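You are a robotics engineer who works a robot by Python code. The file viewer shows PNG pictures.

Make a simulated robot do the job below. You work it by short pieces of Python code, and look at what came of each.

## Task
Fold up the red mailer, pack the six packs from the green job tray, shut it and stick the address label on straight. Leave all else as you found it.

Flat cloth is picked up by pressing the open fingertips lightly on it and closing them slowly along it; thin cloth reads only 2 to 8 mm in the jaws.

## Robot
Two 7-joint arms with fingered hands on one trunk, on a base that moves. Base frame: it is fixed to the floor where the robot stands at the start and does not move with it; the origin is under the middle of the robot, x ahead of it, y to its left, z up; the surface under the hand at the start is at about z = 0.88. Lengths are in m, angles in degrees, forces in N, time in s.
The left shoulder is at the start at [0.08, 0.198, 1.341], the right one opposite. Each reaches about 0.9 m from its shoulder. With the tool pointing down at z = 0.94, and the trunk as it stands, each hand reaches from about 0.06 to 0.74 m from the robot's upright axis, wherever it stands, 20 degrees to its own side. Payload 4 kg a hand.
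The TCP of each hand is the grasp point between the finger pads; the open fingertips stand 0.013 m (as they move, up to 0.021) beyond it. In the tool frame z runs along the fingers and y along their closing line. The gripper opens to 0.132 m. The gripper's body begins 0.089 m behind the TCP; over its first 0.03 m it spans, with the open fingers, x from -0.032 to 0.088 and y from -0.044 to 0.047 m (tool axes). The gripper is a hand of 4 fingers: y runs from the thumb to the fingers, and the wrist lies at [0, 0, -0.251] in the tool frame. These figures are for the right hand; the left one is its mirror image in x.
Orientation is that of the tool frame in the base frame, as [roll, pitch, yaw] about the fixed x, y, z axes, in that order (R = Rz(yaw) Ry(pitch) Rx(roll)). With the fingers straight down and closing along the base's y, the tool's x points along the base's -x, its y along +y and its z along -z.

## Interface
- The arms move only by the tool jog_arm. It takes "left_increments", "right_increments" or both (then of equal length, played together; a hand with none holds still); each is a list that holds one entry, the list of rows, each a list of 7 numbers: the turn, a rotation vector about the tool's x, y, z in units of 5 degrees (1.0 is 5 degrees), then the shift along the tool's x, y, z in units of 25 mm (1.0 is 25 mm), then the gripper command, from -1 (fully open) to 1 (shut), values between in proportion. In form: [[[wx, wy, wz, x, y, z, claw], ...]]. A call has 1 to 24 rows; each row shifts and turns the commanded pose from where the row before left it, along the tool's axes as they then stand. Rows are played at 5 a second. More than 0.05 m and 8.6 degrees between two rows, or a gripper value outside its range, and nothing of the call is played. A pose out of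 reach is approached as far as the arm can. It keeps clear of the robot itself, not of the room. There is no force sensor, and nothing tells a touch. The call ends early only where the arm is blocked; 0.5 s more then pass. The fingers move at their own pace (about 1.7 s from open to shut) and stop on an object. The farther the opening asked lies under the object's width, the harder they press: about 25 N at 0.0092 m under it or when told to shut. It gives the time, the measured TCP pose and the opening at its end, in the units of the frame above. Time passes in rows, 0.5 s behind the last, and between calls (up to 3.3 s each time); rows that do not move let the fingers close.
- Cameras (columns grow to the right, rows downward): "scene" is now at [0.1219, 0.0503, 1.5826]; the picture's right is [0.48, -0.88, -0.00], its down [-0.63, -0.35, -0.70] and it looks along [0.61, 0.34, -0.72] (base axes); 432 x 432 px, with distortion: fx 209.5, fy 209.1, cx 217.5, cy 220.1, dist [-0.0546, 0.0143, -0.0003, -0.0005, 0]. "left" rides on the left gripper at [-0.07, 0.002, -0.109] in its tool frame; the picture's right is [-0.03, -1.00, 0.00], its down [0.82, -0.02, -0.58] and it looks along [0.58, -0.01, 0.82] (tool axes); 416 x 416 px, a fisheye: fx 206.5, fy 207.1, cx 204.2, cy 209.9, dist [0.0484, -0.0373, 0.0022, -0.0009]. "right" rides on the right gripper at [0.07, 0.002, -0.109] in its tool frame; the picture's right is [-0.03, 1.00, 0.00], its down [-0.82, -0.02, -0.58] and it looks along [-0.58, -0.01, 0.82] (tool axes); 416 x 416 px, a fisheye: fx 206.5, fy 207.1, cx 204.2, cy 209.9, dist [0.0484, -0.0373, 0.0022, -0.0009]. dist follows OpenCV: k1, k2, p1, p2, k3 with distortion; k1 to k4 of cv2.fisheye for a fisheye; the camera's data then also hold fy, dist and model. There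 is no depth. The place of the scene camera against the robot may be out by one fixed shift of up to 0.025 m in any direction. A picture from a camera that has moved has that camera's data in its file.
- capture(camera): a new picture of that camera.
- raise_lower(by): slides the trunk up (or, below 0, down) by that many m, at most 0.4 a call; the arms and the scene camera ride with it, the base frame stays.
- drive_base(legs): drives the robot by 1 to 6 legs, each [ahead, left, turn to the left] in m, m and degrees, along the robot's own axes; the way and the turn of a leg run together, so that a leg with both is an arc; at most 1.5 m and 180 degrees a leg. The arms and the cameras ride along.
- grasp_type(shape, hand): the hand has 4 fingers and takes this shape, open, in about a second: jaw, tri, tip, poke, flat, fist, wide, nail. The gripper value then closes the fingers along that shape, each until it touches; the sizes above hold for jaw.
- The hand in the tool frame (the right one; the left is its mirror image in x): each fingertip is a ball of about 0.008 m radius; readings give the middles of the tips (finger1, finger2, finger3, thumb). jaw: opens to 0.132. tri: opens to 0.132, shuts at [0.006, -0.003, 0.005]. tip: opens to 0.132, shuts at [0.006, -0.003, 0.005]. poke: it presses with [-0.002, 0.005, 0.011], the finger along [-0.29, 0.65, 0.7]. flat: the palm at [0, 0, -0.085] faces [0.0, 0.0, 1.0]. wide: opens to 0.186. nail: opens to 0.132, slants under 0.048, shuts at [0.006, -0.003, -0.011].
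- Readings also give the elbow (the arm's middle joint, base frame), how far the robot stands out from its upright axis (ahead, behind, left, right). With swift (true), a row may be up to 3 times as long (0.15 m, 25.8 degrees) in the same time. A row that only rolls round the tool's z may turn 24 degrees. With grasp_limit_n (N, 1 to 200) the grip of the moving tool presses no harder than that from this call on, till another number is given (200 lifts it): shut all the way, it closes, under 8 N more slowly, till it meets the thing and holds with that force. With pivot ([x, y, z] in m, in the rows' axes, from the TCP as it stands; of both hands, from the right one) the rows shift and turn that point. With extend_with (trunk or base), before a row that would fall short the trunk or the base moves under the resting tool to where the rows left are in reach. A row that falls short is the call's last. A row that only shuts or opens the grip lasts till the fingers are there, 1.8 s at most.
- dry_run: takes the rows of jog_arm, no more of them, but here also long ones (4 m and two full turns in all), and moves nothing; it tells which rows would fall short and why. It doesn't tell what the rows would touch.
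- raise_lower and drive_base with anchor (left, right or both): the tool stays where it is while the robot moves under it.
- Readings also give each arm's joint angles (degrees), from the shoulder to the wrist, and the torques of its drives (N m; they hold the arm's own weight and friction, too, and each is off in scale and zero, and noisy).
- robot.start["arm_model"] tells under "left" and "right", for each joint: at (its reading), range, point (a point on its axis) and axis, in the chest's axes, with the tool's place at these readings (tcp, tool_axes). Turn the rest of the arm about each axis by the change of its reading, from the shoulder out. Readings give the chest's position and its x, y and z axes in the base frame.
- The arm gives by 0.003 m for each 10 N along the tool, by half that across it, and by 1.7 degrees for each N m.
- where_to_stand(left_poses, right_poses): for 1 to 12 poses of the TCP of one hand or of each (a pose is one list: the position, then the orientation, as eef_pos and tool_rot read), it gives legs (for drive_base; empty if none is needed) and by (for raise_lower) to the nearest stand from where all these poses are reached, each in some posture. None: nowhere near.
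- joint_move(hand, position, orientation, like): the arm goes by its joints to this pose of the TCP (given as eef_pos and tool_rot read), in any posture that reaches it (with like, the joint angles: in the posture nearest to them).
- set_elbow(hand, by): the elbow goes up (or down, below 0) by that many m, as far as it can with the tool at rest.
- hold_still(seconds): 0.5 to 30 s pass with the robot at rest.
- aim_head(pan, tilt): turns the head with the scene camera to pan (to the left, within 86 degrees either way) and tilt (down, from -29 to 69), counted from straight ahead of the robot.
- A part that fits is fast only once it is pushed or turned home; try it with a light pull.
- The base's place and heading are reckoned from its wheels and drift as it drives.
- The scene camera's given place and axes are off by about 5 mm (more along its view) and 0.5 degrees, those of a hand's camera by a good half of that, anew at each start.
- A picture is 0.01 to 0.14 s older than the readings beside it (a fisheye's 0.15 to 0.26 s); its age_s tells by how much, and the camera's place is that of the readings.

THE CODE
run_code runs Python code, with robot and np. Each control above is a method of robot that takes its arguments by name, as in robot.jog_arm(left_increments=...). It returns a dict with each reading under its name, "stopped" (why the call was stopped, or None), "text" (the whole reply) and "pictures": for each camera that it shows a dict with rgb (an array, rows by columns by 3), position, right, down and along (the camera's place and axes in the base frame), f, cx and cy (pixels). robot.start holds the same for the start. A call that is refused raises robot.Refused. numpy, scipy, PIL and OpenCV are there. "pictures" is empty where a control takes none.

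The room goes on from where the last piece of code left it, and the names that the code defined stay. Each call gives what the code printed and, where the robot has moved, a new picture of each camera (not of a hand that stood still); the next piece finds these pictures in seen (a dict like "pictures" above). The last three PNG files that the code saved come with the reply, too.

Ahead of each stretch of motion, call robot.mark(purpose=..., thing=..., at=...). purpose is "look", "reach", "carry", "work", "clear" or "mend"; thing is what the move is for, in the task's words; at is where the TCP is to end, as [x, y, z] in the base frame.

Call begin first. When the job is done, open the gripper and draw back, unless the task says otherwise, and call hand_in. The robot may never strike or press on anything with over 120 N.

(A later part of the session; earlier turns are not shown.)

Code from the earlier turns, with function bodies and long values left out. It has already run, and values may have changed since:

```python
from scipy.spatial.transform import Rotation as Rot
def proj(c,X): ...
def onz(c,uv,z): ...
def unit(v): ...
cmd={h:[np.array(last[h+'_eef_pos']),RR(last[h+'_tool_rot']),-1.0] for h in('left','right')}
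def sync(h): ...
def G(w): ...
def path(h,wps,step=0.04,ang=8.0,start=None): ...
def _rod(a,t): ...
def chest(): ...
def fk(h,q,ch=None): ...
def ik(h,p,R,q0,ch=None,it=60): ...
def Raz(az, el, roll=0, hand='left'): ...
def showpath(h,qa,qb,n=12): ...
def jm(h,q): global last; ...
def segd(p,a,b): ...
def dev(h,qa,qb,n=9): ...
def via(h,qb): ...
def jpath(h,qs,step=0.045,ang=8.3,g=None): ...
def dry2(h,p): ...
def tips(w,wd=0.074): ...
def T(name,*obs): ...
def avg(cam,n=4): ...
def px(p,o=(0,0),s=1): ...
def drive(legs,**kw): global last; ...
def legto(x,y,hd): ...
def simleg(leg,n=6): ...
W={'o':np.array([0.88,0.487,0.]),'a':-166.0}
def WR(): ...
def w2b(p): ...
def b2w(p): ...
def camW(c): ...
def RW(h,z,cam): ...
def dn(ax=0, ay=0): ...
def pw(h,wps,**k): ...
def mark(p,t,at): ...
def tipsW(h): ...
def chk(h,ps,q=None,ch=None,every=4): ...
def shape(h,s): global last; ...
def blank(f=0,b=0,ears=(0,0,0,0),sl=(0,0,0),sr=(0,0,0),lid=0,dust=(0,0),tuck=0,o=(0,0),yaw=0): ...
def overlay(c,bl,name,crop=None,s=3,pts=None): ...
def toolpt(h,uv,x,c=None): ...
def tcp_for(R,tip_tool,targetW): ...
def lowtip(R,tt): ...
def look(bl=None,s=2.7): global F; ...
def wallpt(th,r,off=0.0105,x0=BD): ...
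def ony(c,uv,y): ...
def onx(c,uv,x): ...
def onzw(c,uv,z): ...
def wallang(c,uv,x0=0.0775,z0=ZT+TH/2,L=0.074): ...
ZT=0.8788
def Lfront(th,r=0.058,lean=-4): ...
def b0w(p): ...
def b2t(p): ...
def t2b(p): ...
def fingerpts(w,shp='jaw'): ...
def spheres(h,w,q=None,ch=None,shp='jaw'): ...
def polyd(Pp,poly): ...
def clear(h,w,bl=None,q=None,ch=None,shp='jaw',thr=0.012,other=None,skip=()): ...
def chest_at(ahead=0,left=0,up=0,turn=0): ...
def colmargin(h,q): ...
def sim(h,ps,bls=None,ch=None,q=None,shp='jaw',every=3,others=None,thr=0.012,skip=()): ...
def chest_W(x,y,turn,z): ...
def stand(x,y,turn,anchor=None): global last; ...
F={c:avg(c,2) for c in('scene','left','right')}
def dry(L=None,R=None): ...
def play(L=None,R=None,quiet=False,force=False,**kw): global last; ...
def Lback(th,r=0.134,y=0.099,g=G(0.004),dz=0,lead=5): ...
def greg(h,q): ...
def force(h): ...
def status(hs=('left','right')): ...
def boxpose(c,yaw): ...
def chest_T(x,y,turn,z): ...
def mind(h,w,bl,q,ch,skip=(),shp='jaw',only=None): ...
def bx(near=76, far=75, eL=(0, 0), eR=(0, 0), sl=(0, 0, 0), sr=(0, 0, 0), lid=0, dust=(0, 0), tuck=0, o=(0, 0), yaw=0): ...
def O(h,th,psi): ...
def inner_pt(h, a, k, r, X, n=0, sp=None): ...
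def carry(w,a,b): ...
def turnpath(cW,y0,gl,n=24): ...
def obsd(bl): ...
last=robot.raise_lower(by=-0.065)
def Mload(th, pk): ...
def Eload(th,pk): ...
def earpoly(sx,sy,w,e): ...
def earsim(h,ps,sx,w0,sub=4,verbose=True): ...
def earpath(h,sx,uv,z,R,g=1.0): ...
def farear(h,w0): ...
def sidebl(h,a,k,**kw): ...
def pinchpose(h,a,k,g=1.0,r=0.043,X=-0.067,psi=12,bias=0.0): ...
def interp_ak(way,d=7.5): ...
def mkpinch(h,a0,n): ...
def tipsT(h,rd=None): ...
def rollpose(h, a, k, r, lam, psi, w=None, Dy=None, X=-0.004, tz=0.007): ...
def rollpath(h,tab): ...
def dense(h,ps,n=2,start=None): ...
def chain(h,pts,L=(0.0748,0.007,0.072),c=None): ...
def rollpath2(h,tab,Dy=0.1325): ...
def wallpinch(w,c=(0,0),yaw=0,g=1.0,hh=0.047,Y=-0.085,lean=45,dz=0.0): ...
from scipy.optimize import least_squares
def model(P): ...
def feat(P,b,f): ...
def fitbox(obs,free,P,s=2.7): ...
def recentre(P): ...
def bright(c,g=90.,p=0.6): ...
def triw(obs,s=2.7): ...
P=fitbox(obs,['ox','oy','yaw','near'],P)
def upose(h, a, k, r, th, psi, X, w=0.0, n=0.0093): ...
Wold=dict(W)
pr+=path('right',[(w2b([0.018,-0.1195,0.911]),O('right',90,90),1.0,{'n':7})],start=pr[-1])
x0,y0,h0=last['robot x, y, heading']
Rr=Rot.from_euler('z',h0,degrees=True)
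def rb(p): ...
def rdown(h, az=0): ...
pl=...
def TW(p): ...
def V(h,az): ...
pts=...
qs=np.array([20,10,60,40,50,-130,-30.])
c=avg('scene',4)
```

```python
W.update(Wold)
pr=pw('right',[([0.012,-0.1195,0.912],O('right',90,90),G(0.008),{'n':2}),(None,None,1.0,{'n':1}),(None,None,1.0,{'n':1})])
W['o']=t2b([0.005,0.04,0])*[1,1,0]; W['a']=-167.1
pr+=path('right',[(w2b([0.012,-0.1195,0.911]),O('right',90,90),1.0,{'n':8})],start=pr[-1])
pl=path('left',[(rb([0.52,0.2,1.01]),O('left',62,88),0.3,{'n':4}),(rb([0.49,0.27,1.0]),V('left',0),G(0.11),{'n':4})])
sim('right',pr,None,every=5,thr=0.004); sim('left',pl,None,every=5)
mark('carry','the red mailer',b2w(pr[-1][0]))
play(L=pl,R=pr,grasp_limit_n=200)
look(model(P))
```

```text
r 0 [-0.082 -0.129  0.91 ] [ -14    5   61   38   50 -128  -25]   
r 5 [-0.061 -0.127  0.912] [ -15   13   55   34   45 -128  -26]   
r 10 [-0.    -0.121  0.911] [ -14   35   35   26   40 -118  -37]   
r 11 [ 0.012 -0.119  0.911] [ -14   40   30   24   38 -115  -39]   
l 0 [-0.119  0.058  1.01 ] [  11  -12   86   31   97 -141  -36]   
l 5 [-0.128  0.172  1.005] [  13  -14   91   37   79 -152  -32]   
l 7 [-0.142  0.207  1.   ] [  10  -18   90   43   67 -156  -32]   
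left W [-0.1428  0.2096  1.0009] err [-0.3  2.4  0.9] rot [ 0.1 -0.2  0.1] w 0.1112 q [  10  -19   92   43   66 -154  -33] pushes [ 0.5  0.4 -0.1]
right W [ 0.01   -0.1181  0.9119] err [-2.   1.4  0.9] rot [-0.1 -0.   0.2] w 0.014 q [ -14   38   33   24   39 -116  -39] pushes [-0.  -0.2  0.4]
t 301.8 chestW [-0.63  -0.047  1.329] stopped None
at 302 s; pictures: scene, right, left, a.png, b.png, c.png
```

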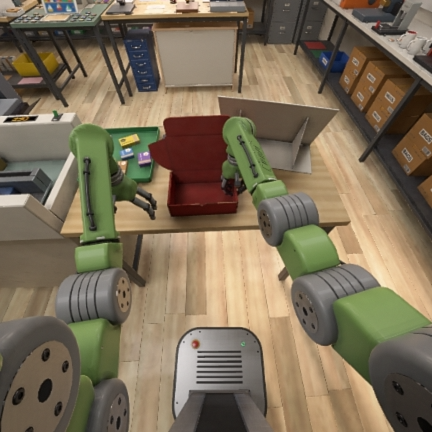

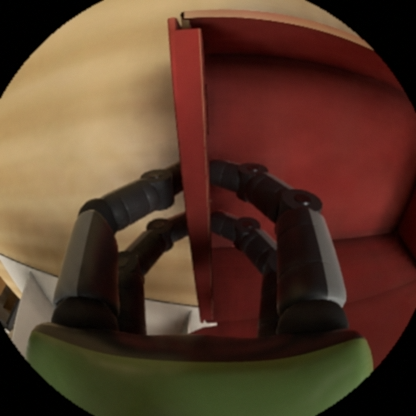

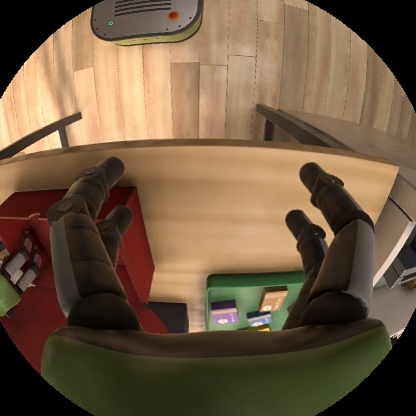

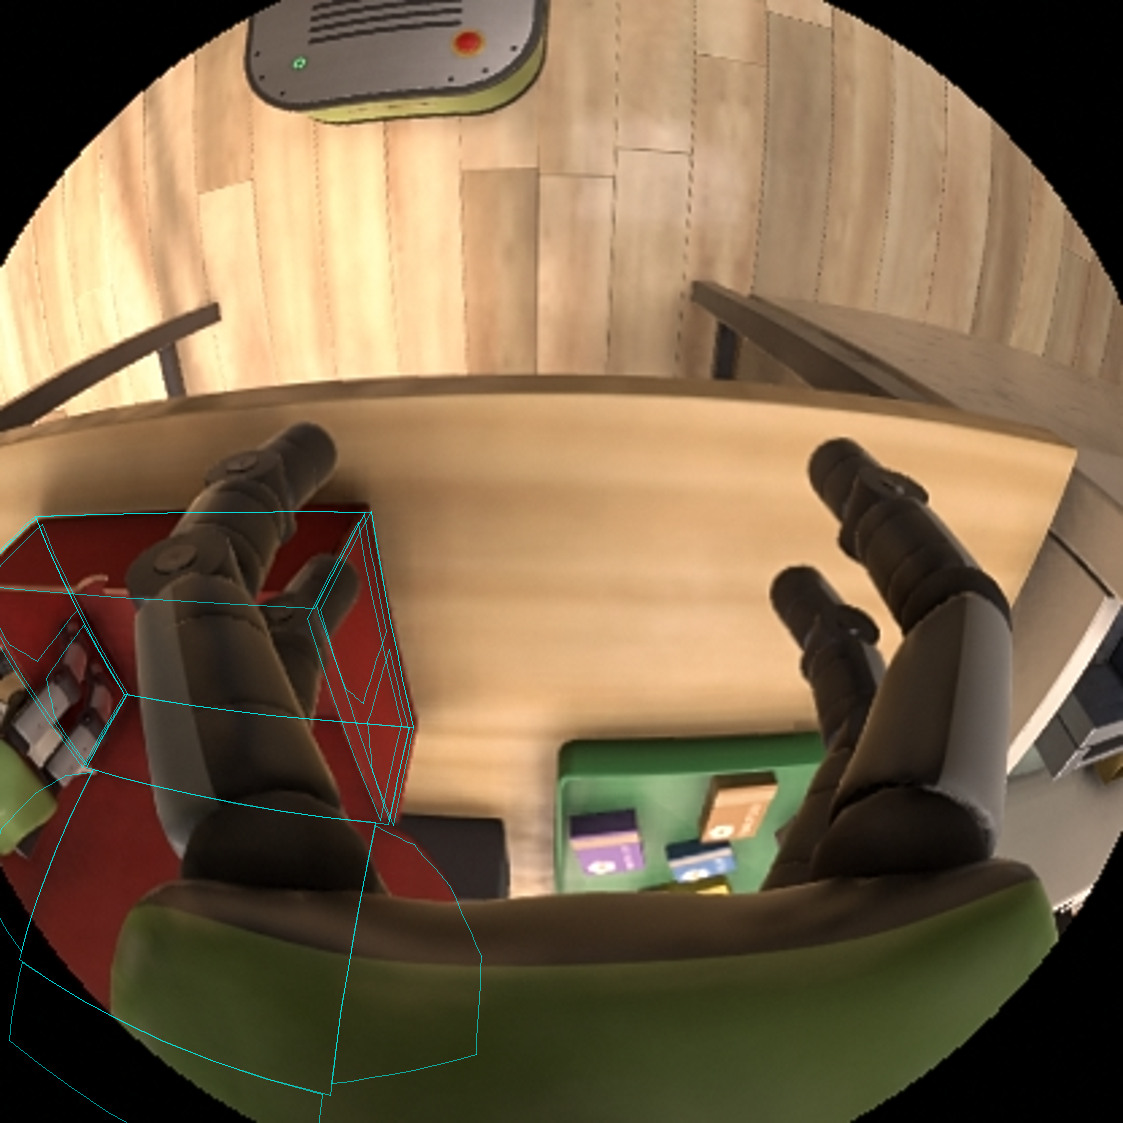

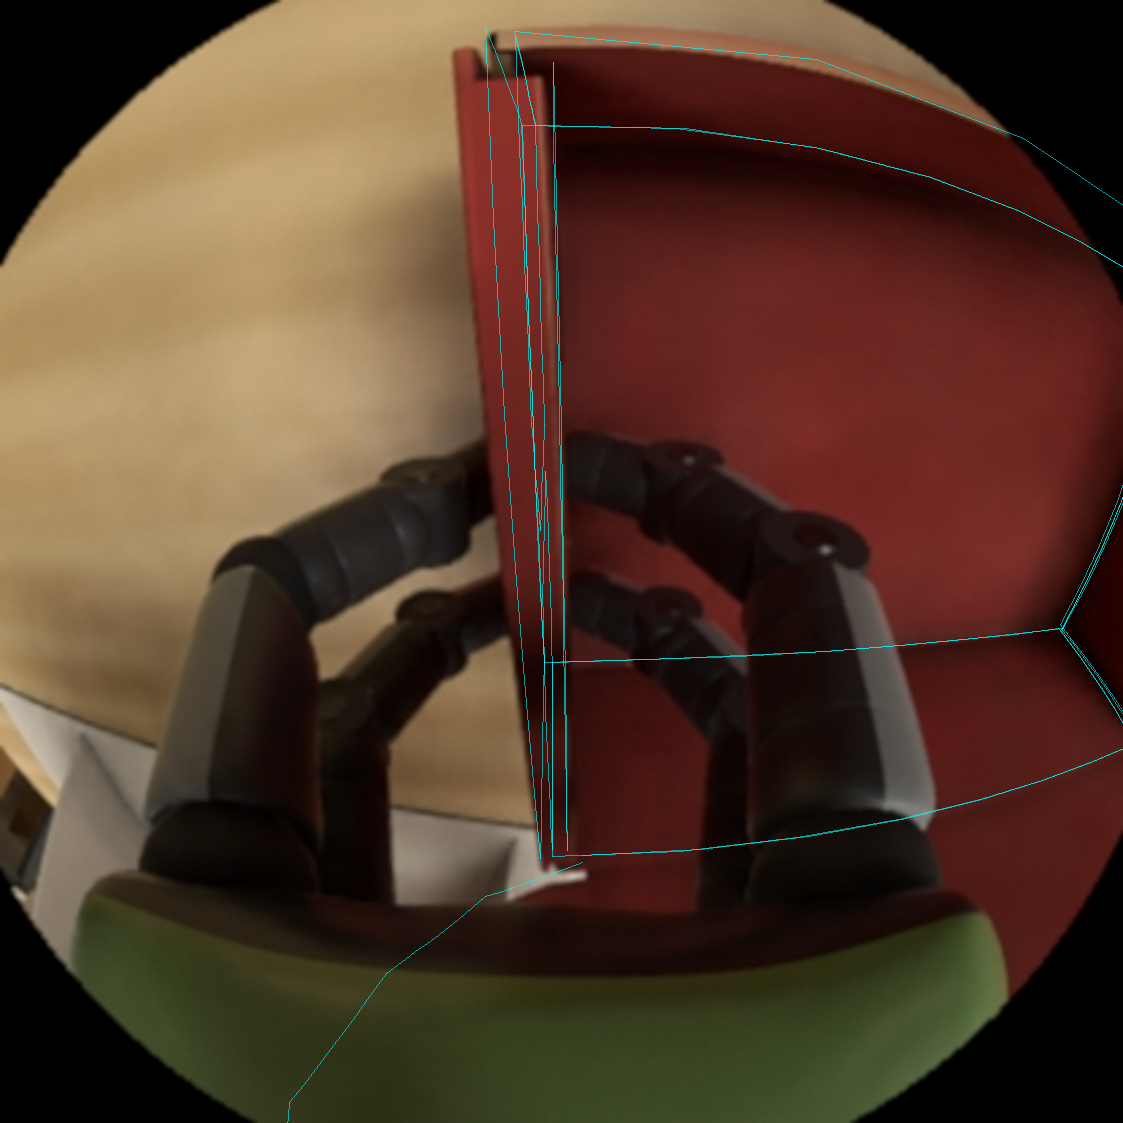

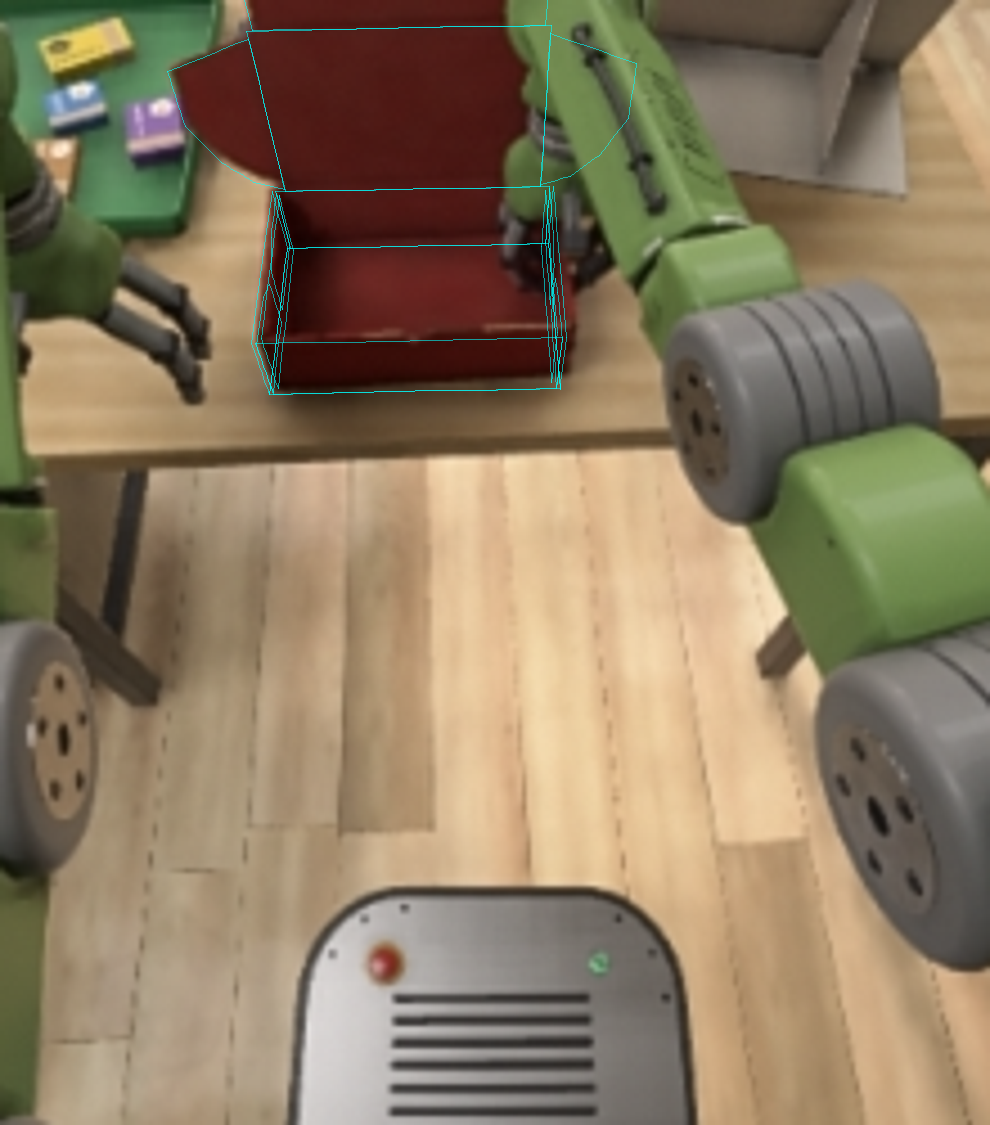

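```python
pr=pw('right',[([0.012,-0.1195,0.911],O('right',90,90),G(0.03),{'n':1}),(None,None,None,{'n':1}),([0.005,-0.122,0.985],O('right',86,90),None,{'n':3})])
pr+=path('right',[(rb([0.52,-0.2,1.0]),O('right',66,88),None,{'n':4}),(rb([0.30,-0.43,1.02]),O('right',40,88),None,{'n':8})],start=pr[-1])
sim('right',pr,model(P),every=4,thr=0.004)
mark('clear','the red mailer',b2w(pr[-1][0]))
if play(R=pr):
    mark('reach','the packs in the green job tray',[0.217,0.396,1.05])
    last=robot.raise_lower(by=0.05); sync('left'); sync('right')
    stand(-0.28,0.135,0)
    look(model(P)); overlay(F['scene'],model(P),'c.png',(90,110,350,370),4)
```

```text
r 0 [ 0.012 -0.119  0.911] [ -14   40   31   23   38 -115  -39]   
r 4 [ 0.005 -0.122  0.985] [ -12   35   46   22   50 -128  -33]   
r 8 [-0.124 -0.263  1.   ] [  14  -10   88   32   84 -146  -37]   
r 11 [-0.209 -0.348  1.007] [  34  -21   95   32  108 -164  -36] SHORT 0.011 2.3  
r 12 [-0.237 -0.376  1.01 ] [  40  -22   95   30  110 -164  -42] SHORT 0.026 5.1  
r 13 [-0.265 -0.404  1.012] [  46   -5   95    2  109 -164  -53] SHORT 0.045 2.4  
r 14 [-0.293 -0.432  1.015] [  52   -7   95    2  108 -164  -58] SHORT 0.055 5.1  
r 15 [-0.321 -0.46   1.017] [  58   -7   95    2  107 -164  -62] SHORT 0.062 9.6  
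r 16 [-0.349 -0.488  1.02 ] [  64   -7   95    2  106 -164  -67] SHORT 0.067 14.6  
DRY right right hand would fall short: row 12, 13, 14, 15, 16, 17 (row 12: joint 3, 6 at its end (1 is at the shoulder); short by 0.029 m and 2.0 degrees; no clear posture reaches the last pose from here; it does with the base -0.212 m ahead and -0.212 to the left; with extend_with the robot looks for a place from which the rows are in reach)
not played
at 302 s; pictures: scene
```

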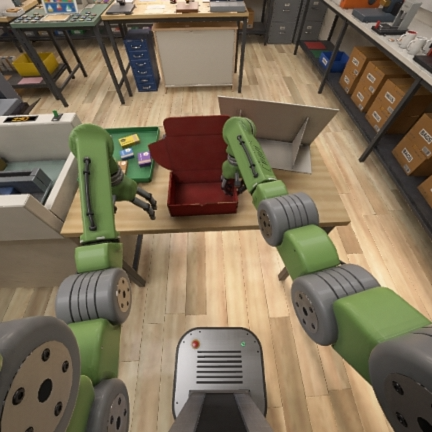

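```python
def Vp(h,az,pitch):  # pointing down, pitched outward along azimuth az (W), camera toward the shoulder
    return WR()*Rot.from_euler('z',az,degrees=True)*Rot.from_euler('y',-pitch,degrees=True)*WR().inv()*O(h,90,90)
pr=pw('right',[([0.012,-0.1195,0.911],O('right',90,90),G(0.03),{'n':1}),(None,None,None,{'n':1}),([0.005,-0.122,0.985],O('right',90,90),None,{'n':3})])
pr+=path('right',[(rb([0.53,-0.34,0.995]),Vp('right',-18,8),None,{'n':6}),(rb([0.29,-0.58,1.0]),Vp('right',-50,15),None,{'n':7})],start=pr[-1])
sim('right',pr,model(P),every=4,thr=0.004)
mark('clear','the red mailer',b2w(pr[-1][0]))
if play(R=pr):
    mark('reach','the packs in the green job tray',[0.217,0.396,1.05])
    last=robot.raise_lower(by=0.05); sync('left'); sync('right')
    stand(-0.28,0.135,0)
    look(model(P)); overlay(F['scene'],model(P),'c.png',(90,110,350,370),4)
```

```text
r 0 [ 0.012 -0.119  0.911] [ -14   40   31   23   38 -115  -39]   
r 4 [ 0.005 -0.122  0.985] [ -14   37   45   21   46 -129  -31]   
r 8 [-0.077 -0.31   0.992] [   5   -1   76   39   52 -139  -32]   
r 12 [-0.188 -0.47   0.996] [  30  -21   84   56   54 -140  -40]   
r 16 [-0.328 -0.604  0.999] [  57  -26   83   65   55 -137  -50]   
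r 17 [-0.363 -0.638  1.   ] [  64  -24   81   64   55 -136  -53]   
Traceback (most recent call last):
  File "code171", line 7, in <module>
    if play(R=pr):
       ~~~~^^^^^^
  File "code56", line 20, in play
    last=robot.jog_arm(**args,**kw); LOG.append({a:b for a,b in last.items() if a!='pictures'})
Refused: row 6 steps farther than a row can; nothing moved
at 302 s; pictures: scene
```

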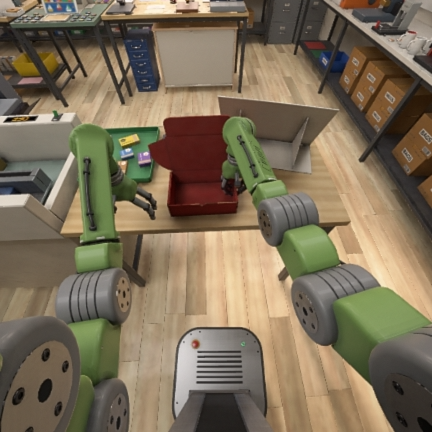

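```python
pr=pw('right',[([0.012,-0.1195,0.911],O('right',90,90),G(0.03),{'n':1}),(None,None,None,{'n':1}),([0.005,-0.122,0.985],O('right',90,90),None,{'n':3})])
pr+=path('right',[(rb([0.53,-0.34,0.995]),Vp('right',-18,8),None),(rb([0.29,-0.58,1.0]),Vp('right',-50,15),None)],start=pr[-1],step=0.045)
mark('clear','the red mailer',b2w(pr[-1][0]))
if play(R=pr):
    mark('reach','the packs in the green job tray',[0.217,0.396,1.05])
    last=robot.raise_lower(by=0.05); sync('left'); sync('right')
    stand(-0.28,0.135,0)
    look(model(P)); overlay(F['scene'],model(P),'c.png',(90,110,350,370),4)
```

```text
right W [-0.364  -0.6387  1.0017] err [-0.9 -1.   1.7] rot [-0.1  0.1 -0.1] w 0.0306 q [  64  -27   88   58   52 -132  -56] pushes [-0.4 -0.1 -0.2]
t 307.8 chestW [-0.633 -0.048  1.331] stopped None
[0.357 0.19  1.4  ] head pan, tilt: [0.1, 58.0]
left W [0.2114 0.4092 1.0513] err [0. 0. 0.] rot [0. 0. 0.] w 0.1112 q [  10  -18   90   44   68 -156  -31] pushes [-1.3 -0.3  0.9]
right W [ 0.0162 -0.443   1.0516] err [0. 0. 0.] rot [0. 0. 0.] w 0.0306 q [  64  -27   88   58   52 -132  -56] pushes [-0.4  1.   0.4]
t 312.3 chestW [-0.269  0.139  1.378] stopped None
at 312 s; pictures: scene, right, left, a.png, b.png, c.png
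```

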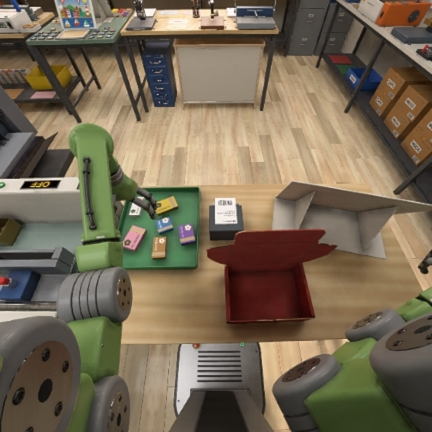

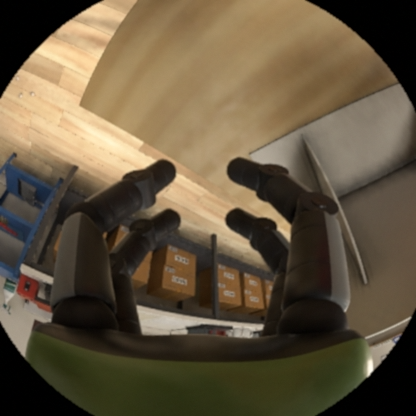

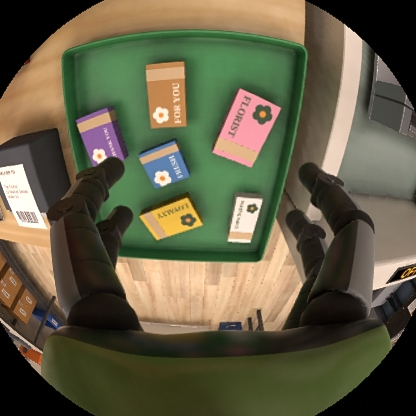

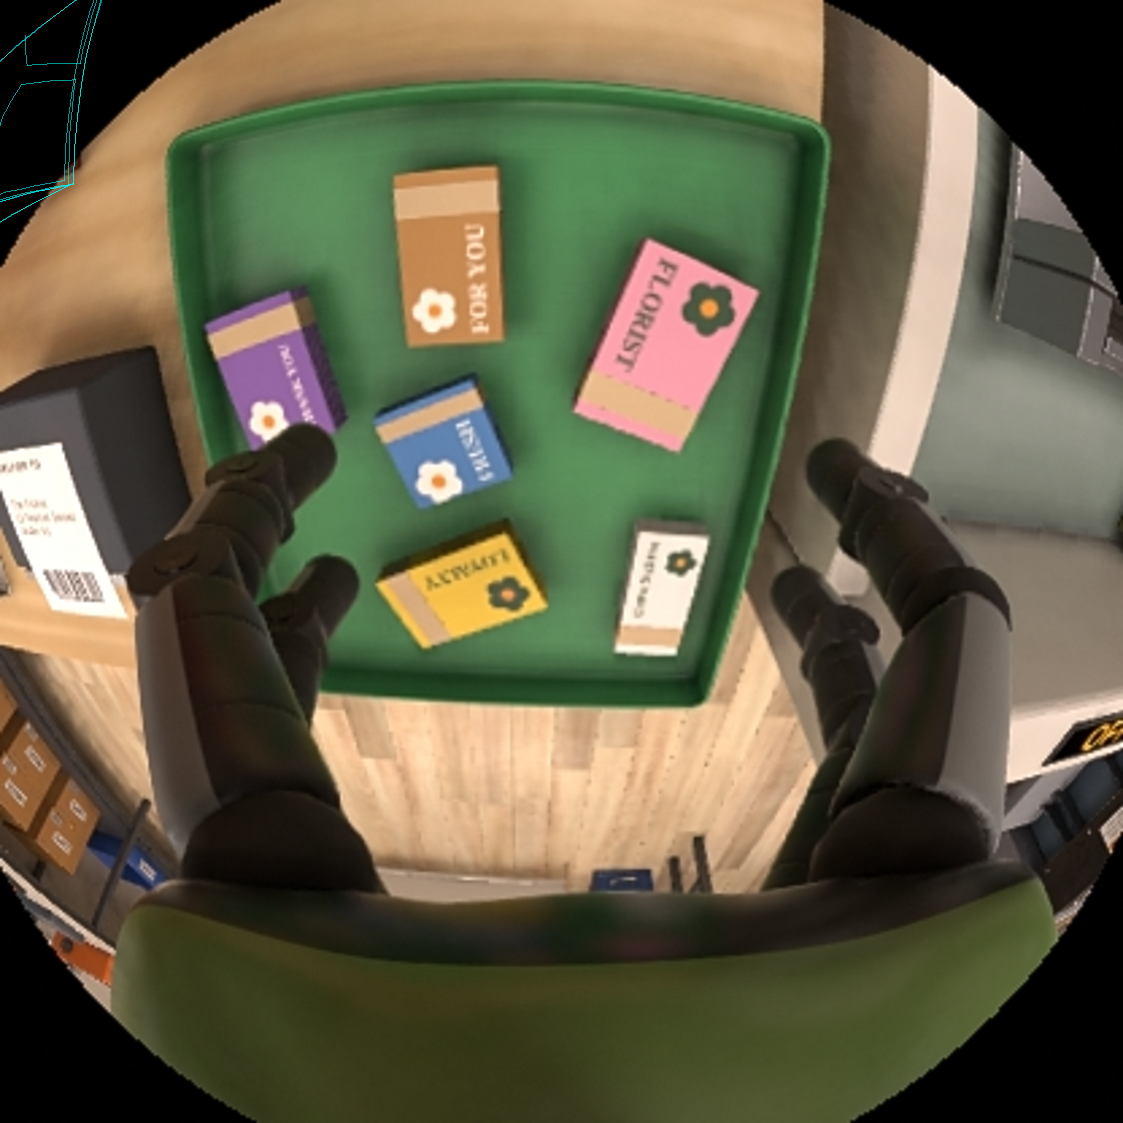

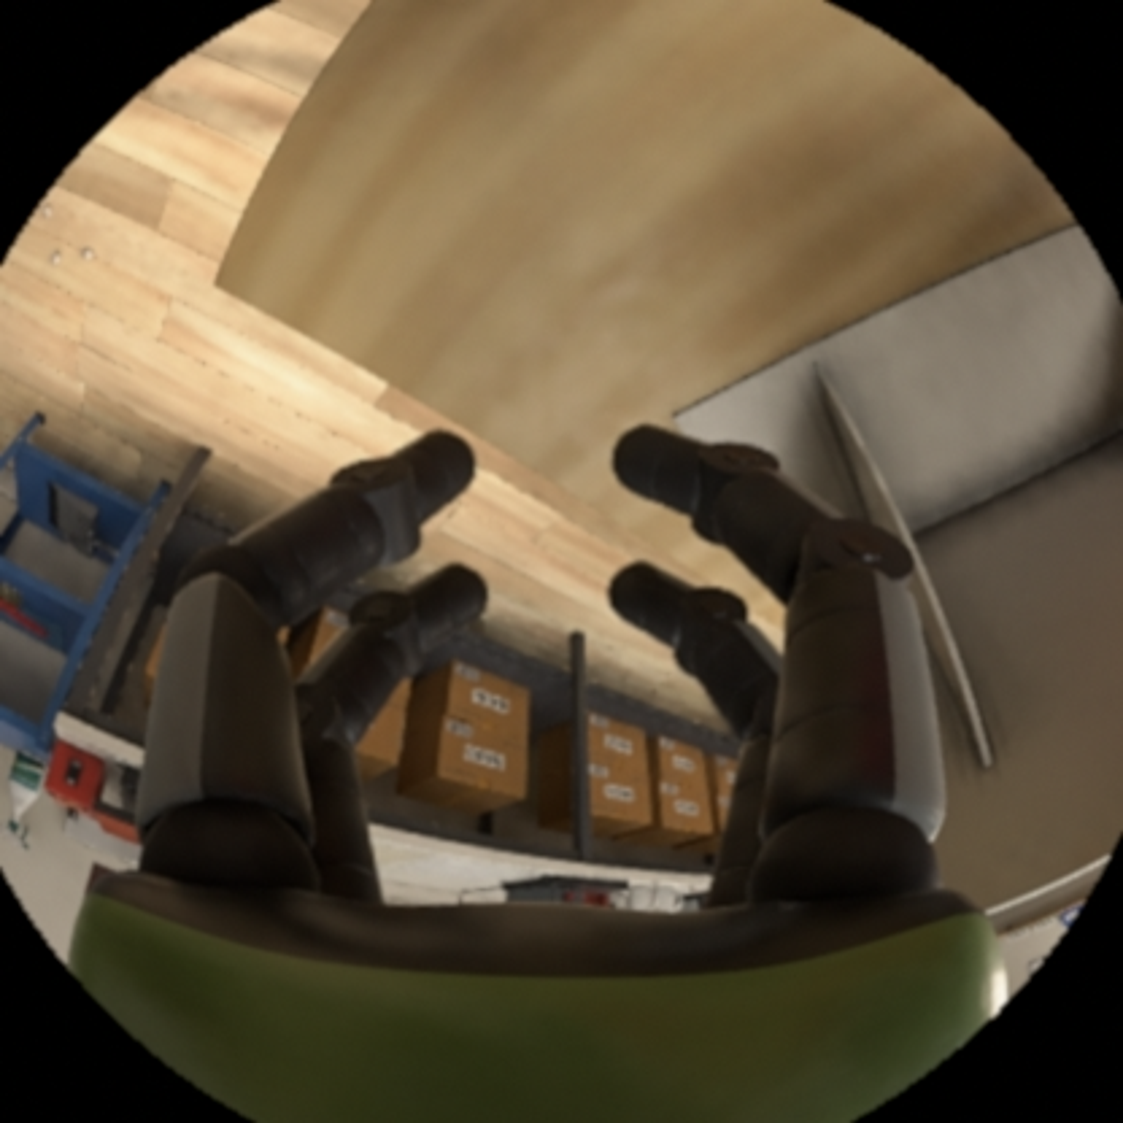

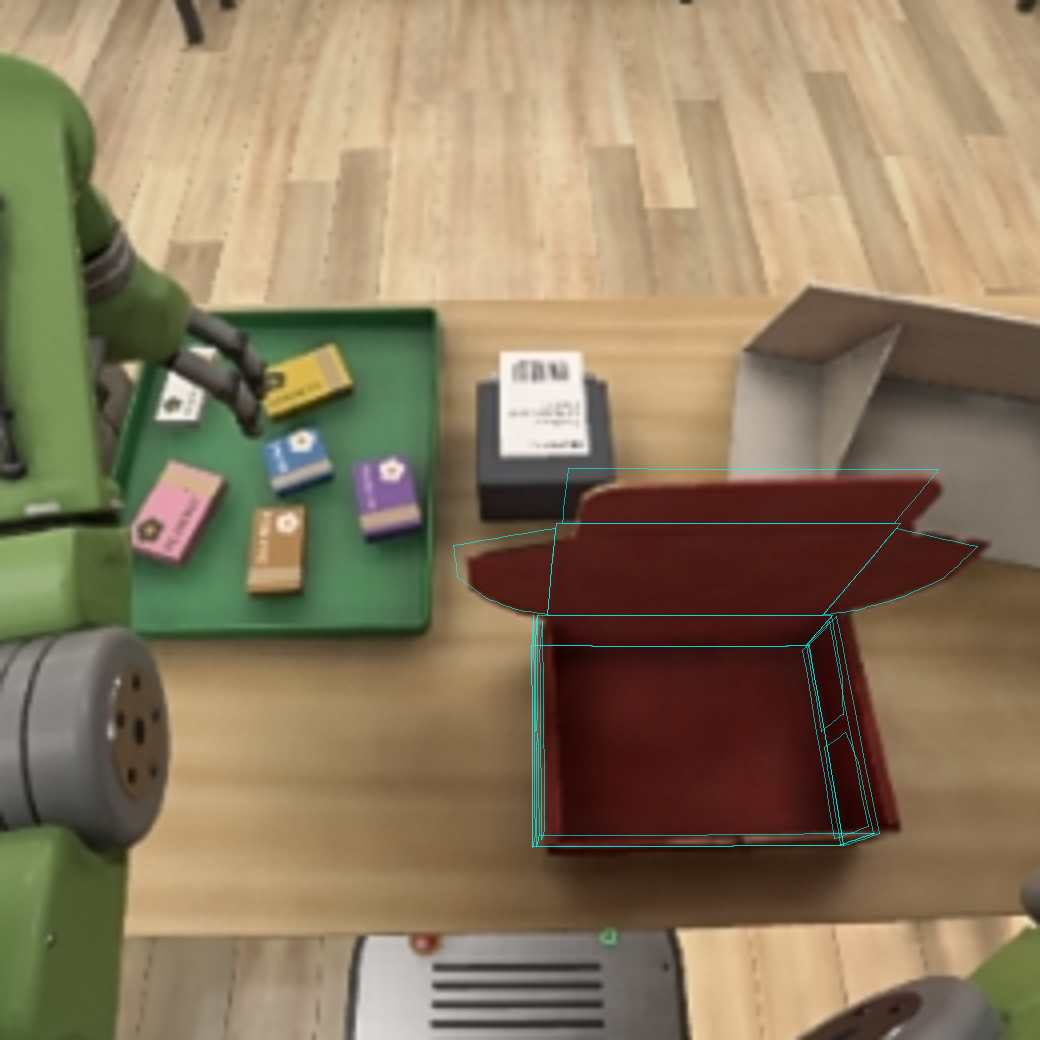

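```python
FT={c:avg(c,6) for c in('scene','left')}
overlay(FT['left'],None,'a.png',(65,50,200,200),7.5)
overlay(FT['left'],None,'b.png',(130,80,290,250),6.5)
overlay(FT['scene'],None,'c.png',(110,180,210,275),11)
```

```text
at 312 s; pictures: a.png, b.png, c.png
```

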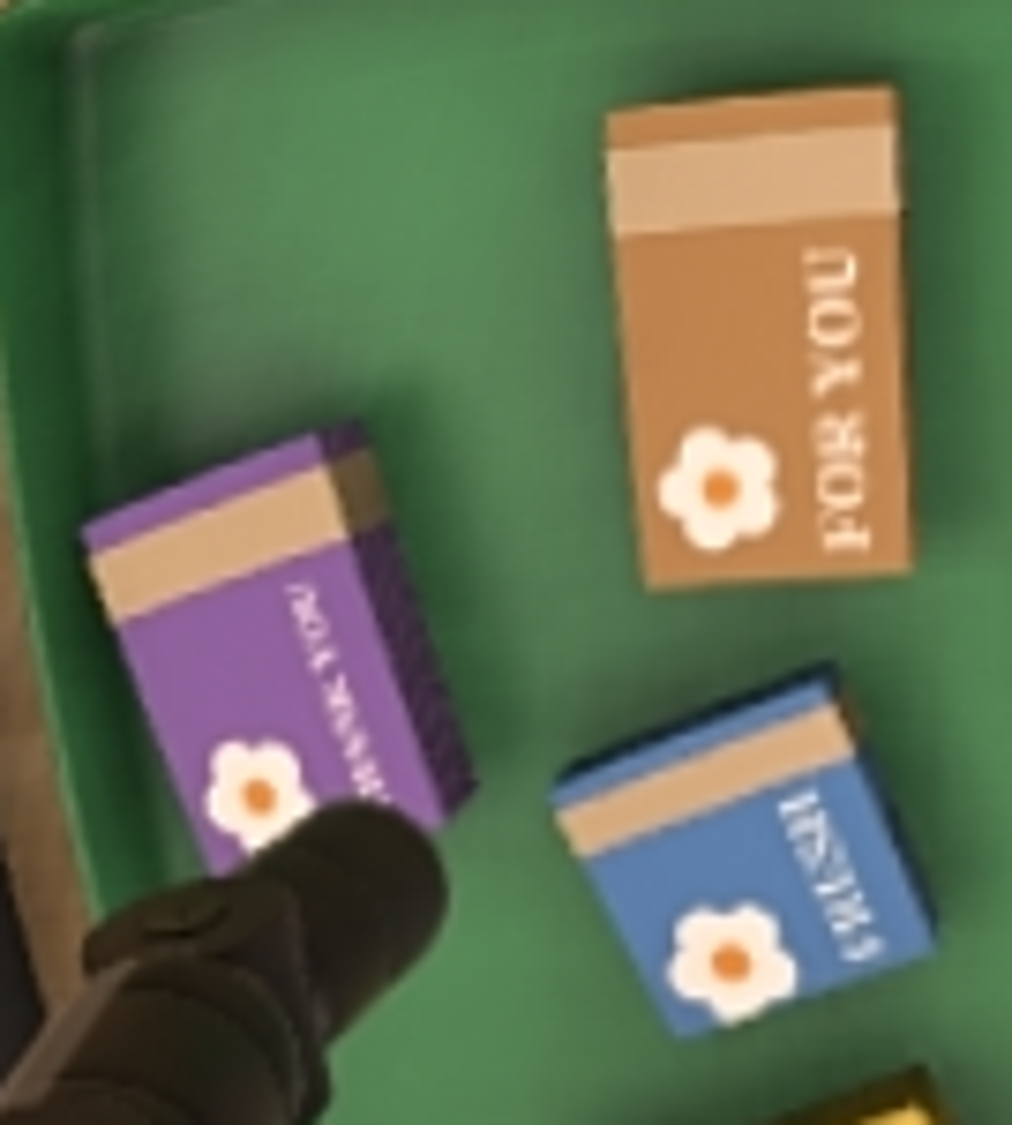

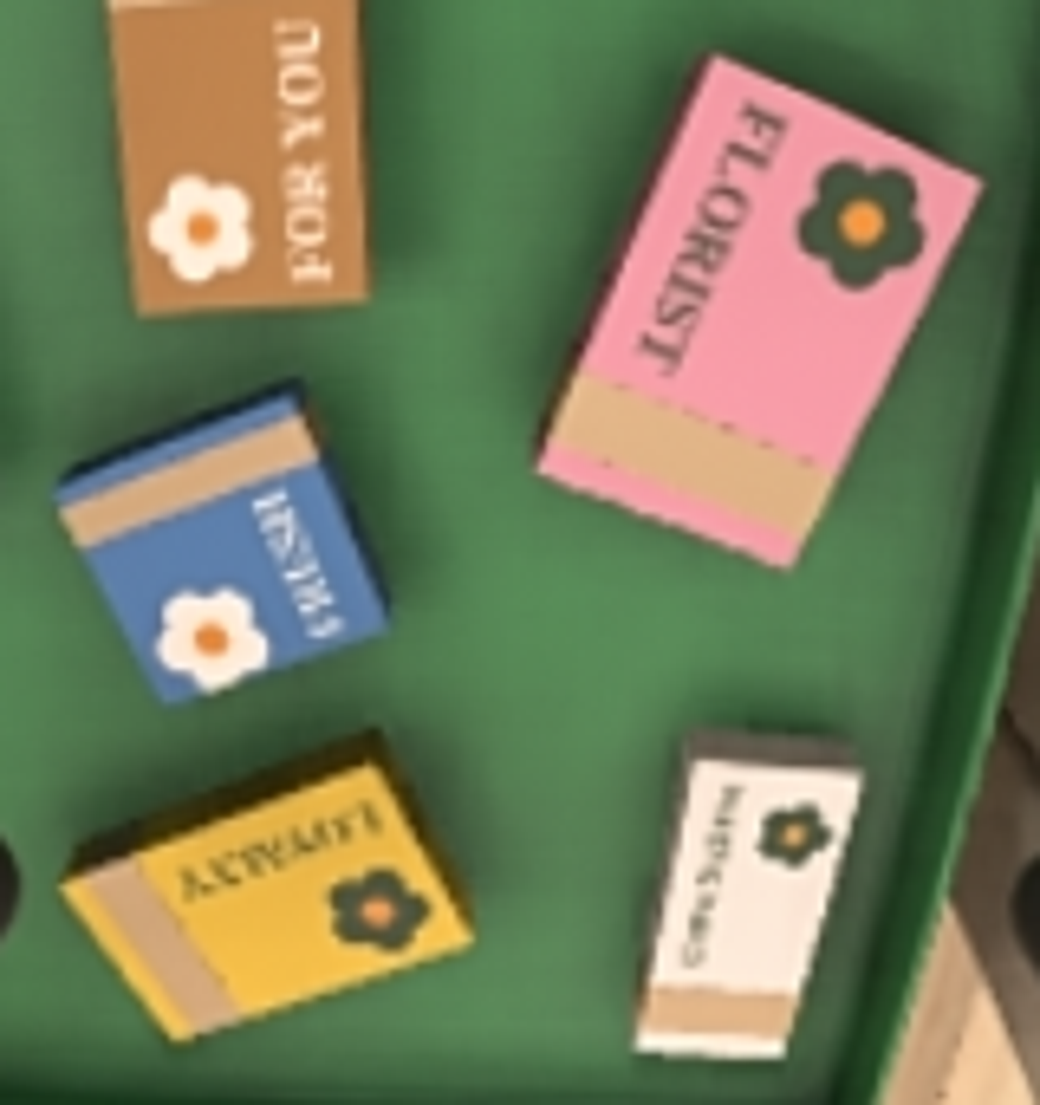

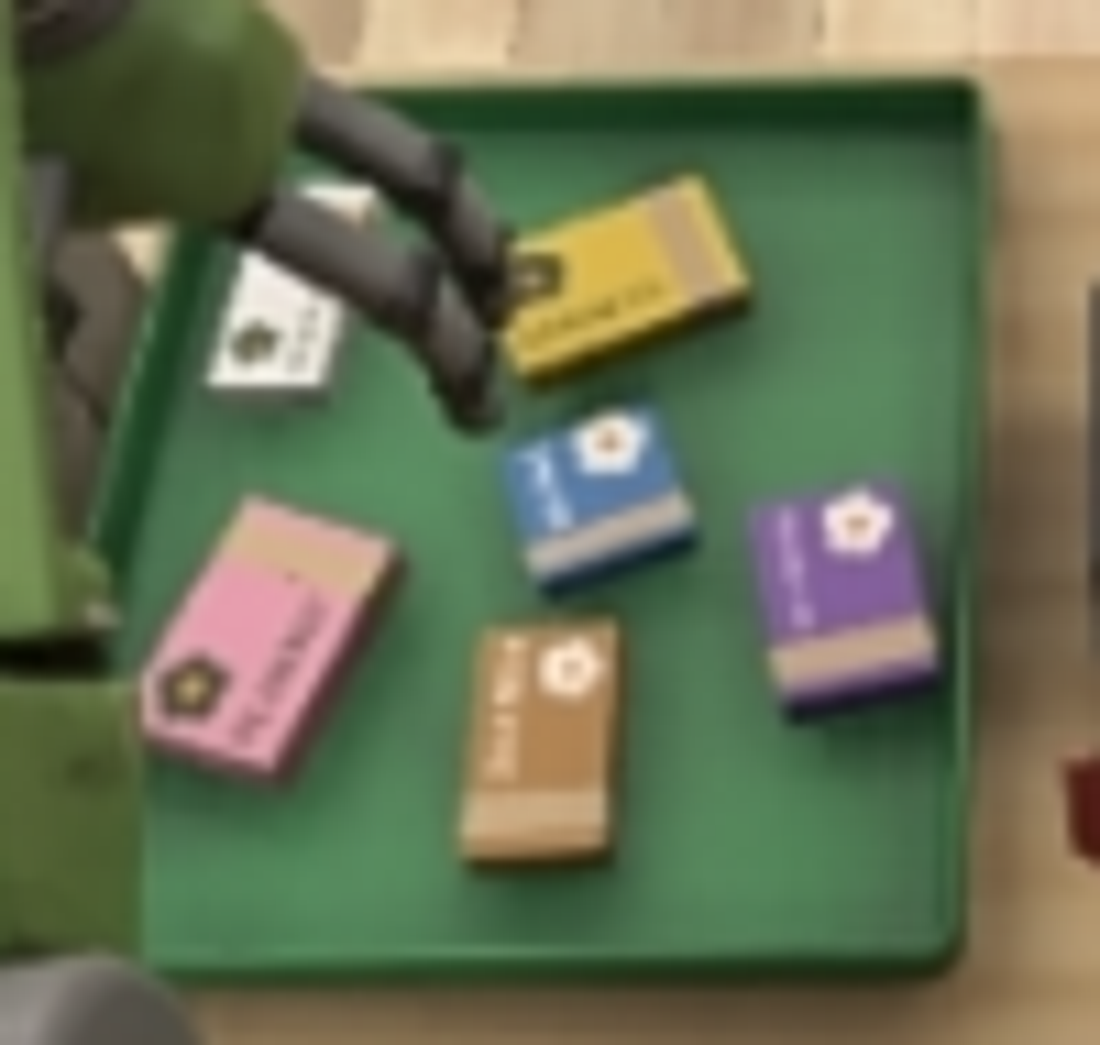

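```python
ZF=0.8825
la=lambda p:('left',px(p,(65,50),7.5)); lb=lambda p:('left',px(p,(130,80),6.5)); sc_=lambda p:('scene',px(p,(110,180),11))
PO={'brown':dict(top=[la(p) for p in((607,117),(895,85),(912,570),(646,590))]+[sc_(p) for p in((484,625),(617,620),(606,852),(459,858))],bot=[],init=(0.17,0.35,0,0.084,0.048)),
'purple':dict(top=[la(p) for p in((82,530),(318,435),(443,826))]+[sc_(p) for p in((752,503),(893,478),(940,672),(787,706))],bot=[la((362,421)),la((478,787))],init=(0.22,0.25,12,0.075,0.052)),
'blue':dict(top=[la(p) for p in((552,802),(823,678),(936,950),(680,1040))]+[sc_(p) for p in((503,447),(648,402),(696,525),(540,582))],bot=[la((833,660)),la((560,778))],init=(0.265,0.345,20,0.056,0.052)),
'pink':dict(top=[lb(p) for p in((715,52),(984,183),(790,571),(535,470))]+[sc_(p) for p in((250,494),(400,543),(272,775),(128,722))],bot=[lb((700,62))],init=(0.21,0.45,-22,0.085,0.058)),
'yellow':dict(top=[lb(p) for p in((60,885),(373,760),(475,937),(178,1042))]+[sc_(p) for p in((697,175),(749,283),(525,378))],bot=[lb((378,729)),lb((72,852))],init=(0.355,0.345,112,0.088,0.056)),
'white':dict(top=[lb(p) for p in((691,761),(864,770),(784,1058),(635,1050))]+[sc_(p) for p in((205,386),(322,385))],bot=[lb((686,733)),lb((853,738))],init=(0.355,0.47,0,0.091,0.041))}
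def corners(v,z):
    c=np.array([[1,1,0],[1,-1,0],[-1,-1,0],[-1,1,0]])*[v[3]/2,v[4]/2,0]
    return Rot.from_euler('z',v[2],degrees=True).apply(c)+[v[0],v[1],z]
CW={c:camW(FT[c]) for c in FT}; names=list(PO)
def res(x):
    out=[]
    for i,k in enumerate(names):
        v=x[3+6*i:9+6*i]
        for key,z in(('top',ZF+v[5]),('bot',ZF)):
            for c,uv in PO[k][key]:
                d=proj(CW[c],corners(v,z)+(x[:3] if c=='scene' else 0))-uv; out.append(d[np.argmin((d**2).sum(1))])
    return np.r_[np.concatenate(out),x[2]*100]
x0=np.r_[0,-0.008,0,np.concatenate([np.r_[PO[k]['init'],0.02] for k in names])]
r=least_squares(res,x0,x_scale=np.r_[[0.001]*3,np.tile([0.001,0.001,1,0.001,0.001,0.001],6)])
print('scene offset',np.round(r.x[:3],4),'rms',np.sqrt(np.mean(r.fun**2)))
PK={k:r.x[3+6*i:9+6*i].copy() for i,k in enumerate(names)}
for k,v in PK.items(): print(k,np.round(v,4))
print('tray rim',[np.round(onzw(FT['left'],px(p,s=2.7),0.915),3) for p in((168,150),(215,470),(828,135),(708,700),(500,80),(500,703))])
c=FT['scene']; so=r.x[:3]
print('box by scene',[np.round(onzw(c,px(p,(90,110),4),0.955)-so,4) for p in((548,842),(901,830),(549,617),(850,615))])
```

```text
scene offset [ 0.0032 -0.0051  0.0113] rms 0.37493331663821905
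brown [0.159  0.3588 4.2562 0.0812 0.0459 0.0141]
purple [ 0.2137  0.2649 13.4038  0.0748  0.0525  0.0178]
blue [2.55000e-01 3.54400e-01 2.38011e+01 5.55000e-02 5.63000e-02 1.21000e-02]
pink [ 1.97100e-01  4.60600e-01 -1.71343e+01  8.98000e-02  5.84000e-02
  1.39000e-02]
yellow [3.477000e-01 3.613000e-01 1.174449e+02 8.890000e-02 5.730000e-02
 1.430000e-02]
white [ 0.3443  0.481  -0.7685  0.0928  0.0419  0.0134]
tray rim [array([0.09 , 0.225, 0.915]), array([0.259, 0.23 , 0.915]), array([0.083, 0.516, 0.915]), array([0.414, 0.525, 0.915]), array([0.08 , 0.38 , 0.915]), array([0.423, 0.386, 0.915])]
box by scene [array([-0.0895,  0.1191,  0.9437]), array([-0.0829, -0.1342,  0.9437]), array([0.0777, 0.1158, 0.9437]), array([ 0.0794, -0.129 ,  0.9437])]
at 312 s; pictures: none, as the robot has not moved
```

```python
P.update(ox=-0.004,oy=-0.005,yaw=0.6)
def grasp_pose(k,z,dx=0,dy=0,dyaw=0,op=0.012):
    v=PK[k]; yaw=(v[2]+90)%180-90+dyaw
    if yaw<-50: yaw+=180
    return [w2b([v[0]+dx,v[1]+dy,z]),V('left',yaw-90),G(v[3]+op)]
def smooth(h,pts,Rs,gs,step=0.045,ang=8.0,start=None,rad=0.05):
    # polyline with rounded corners, turned evenly between the given orientations
    a=start or cmd[h]; Pp=[b2w(a[0])]+[np.array(p,float) for p in pts]; C=[Pp[0]]; idx=[0]
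    for i in range(1,len(Pp)-1):
        u=Pp[i-1]-Pp[i]; v=Pp[i+1]-Pp[i]; r=min(rad,np.linalg.norm(u)/2,np.linalg.norm(v)/2)
        A_,B_=Pp[i]+unit(u)*r,Pp[i]+unit(v)*r
        for t in np.linspace(0,1,9): C.append((1-t)**2*A_+2*t*(1-t)*Pp[i]+t*t*B_)
        idx.append(len(C)-5)
    C.append(Pp[-1]); idx.append(len(C)-1); C=np.array(C); s=np.r_[0,np.cumsum(np.linalg.norm(np.diff(C,axis=0),axis=1))]
    keys=[(0,a[1])]+[(s[idx[i+1]],R) for i,R in enumerate(Rs) if R is not None]
    if keys[-1][0]<s[-1]: keys.append((s[-1],keys[-1][1]))
    def at(x):
        p=np.array([np.interp(x,s,C[:,j]) for j in range(3)])
        for (s0,R0),(s1,R1) in zip(keys[:-1],keys[1:]):
            if x<=s1+1e-9: R=R0*Rot.from_rotvec((R0.inv()*R1).as_rotvec()*(x-s0)/max(1e-9,s1-s0)); break
        return p,R
    xs=np.linspace(0,s[-1],300); PR=[at(x) for x in xs]
    cost=np.r_[0,np.cumsum([max(np.linalg.norm(b[0]-a_[0])/step,np.degrees((a_[1].inv()*b[1]).magnitude())/ang) for a_,b in zip(PR[:-1],PR[1:])])]
    n=int(np.ceil(cost[-1])); out=[]
    for c_ in np.linspace(0,cost[-1],n+1)[1:]:
        x=np.interp(c_,cost,xs); p,R=at(x); g=a[2]
        for i,gg in enumerate(gs):
            if gg is not None and x>s[idx[i]]: g=gg
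        out.append([w2b(p),R,g])
    return out
def slot(Y,z,X=0.0): return Rot.from_euler('z',P['yaw'],degrees=True).apply([X,Y,0])+[P['ox'],P['oy'],z]
Rbox=V('left',-90+P['yaw'])
g=grasp_pose('pink',0.898); pg=b2w(g[0])
ps=smooth('left',[pg+[0,0,0.06],[0.09,0.29,0.98],slot(0.235,0.985,-0.003),slot(-0.064,0.985),slot(-0.064,0.93)],[g[1],None,Rbox,None,None],[None]*5,start=g)
q=ik('left',g[0],g[1],np.array(last['left_joint angles']))[0]
sim('left',ps,model(P),q=q,every=1,thr=0.02)
a=smooth('left',[pg+[0,0,0.06],pg],[g[1],None],[g[2],None]); print(len(a),dry(a+ps))
```

```text
l 0 [0.196 0.459 0.942] [  17    0   32   85   71 -160 -144]   tip-tray 13
l 1 [0.177 0.429 0.962] [  14  -12   49   81   74 -164 -135]   
l 2 [0.154 0.392 0.967] [   9  -22   57   82   74 -164 -128]   
l 3 [0.131 0.355 0.972] [   3  -30   63   85   74 -164 -120]   
l 4 [0.107 0.318 0.976] [  -4  -38   68   87   73 -162 -112]   
l 5 [0.078 0.286 0.98 ] [ -11  -45   71   91   71 -160 -104]   
l 6 [0.042 0.261 0.982] [ -18  -53   73   97   69 -158  -96]   
l 7 [0.008 0.234 0.984] [ -27  -59   74  101   66 -154  -87]   
l 8 [-0.008  0.193  0.985] [ -38  -59   77   97   64 -152  -78]   mid-dustR 19
l 9 [-0.008  0.15   0.985] [ -45  -54   80   88   63 -151  -71]   dist-dustR 17
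l 10 [-0.007  0.106  0.985] [ -51  -47   82   79   62 -150  -66]   dist-lid 16 | dist-dustR 16 | tip-outerR 18
l 11 [-0.006  0.062  0.985] [ -56  -39   82   70   61 -149  -63]   dist-lid 16
l 12 [-0.005  0.018  0.985] [ -60  -29   80   61   60 -147  -60]   dist-lid 15
l 13 [-0.004 -0.026  0.985] [ -63  -18   75   54   58 -145  -59]   dist-lid 15
l 14 [-0.003 -0.066  0.973] [ -65   -7   67   49   54 -140  -61]   tip-front 19 | tip-back 20 | dist-lid 14
l 15 [-0.003 -0.069  0.93 ] [ -65   -5   58   51   48 -132  -66]   dist-front 12 | dist-back 13 | dist-lid 14
15 True
at 312 s; pictures: scene
```

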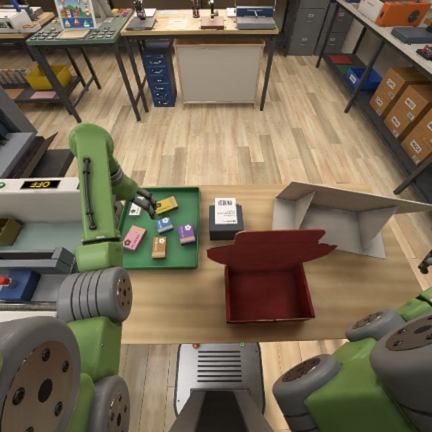

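```python
def packs_bl():
    return {k:corners(v,ZF+v[5]) for k,v in PK.items()}
a=smooth('left',[pg+[0,0,0.075],pg+[0,0,0.035]],[None,g[1]],[g[2],None],ang=8.4)
mark('reach','pink pack',pg)
play(L=a); print(np.round(tipsW('left'),4))
F={c:avg(c,2) for c in('scene','left')}
overlay(F['left'],packs_bl(),'a.png',None,2.7)
```

```text
left W [0.1964 0.4603 0.9325] err [-0.8 -0.3 -0.5] rot [-0.1 -0.1 -0.3] w 0.1007 q [  18   -9   49   71   57 -144 -158] pushes [-0.7 -0.1  1.4]
t 315.4 chestW [-0.271  0.138  1.38 ] stopped None
[[0.1462 0.4946 0.9269]
 [0.1349 0.4611 0.9267]
 [0.2471 0.4255 0.9274]
 [0.2581 0.4599 0.9274]]
at 315 s; pictures: scene, left, a.png
```

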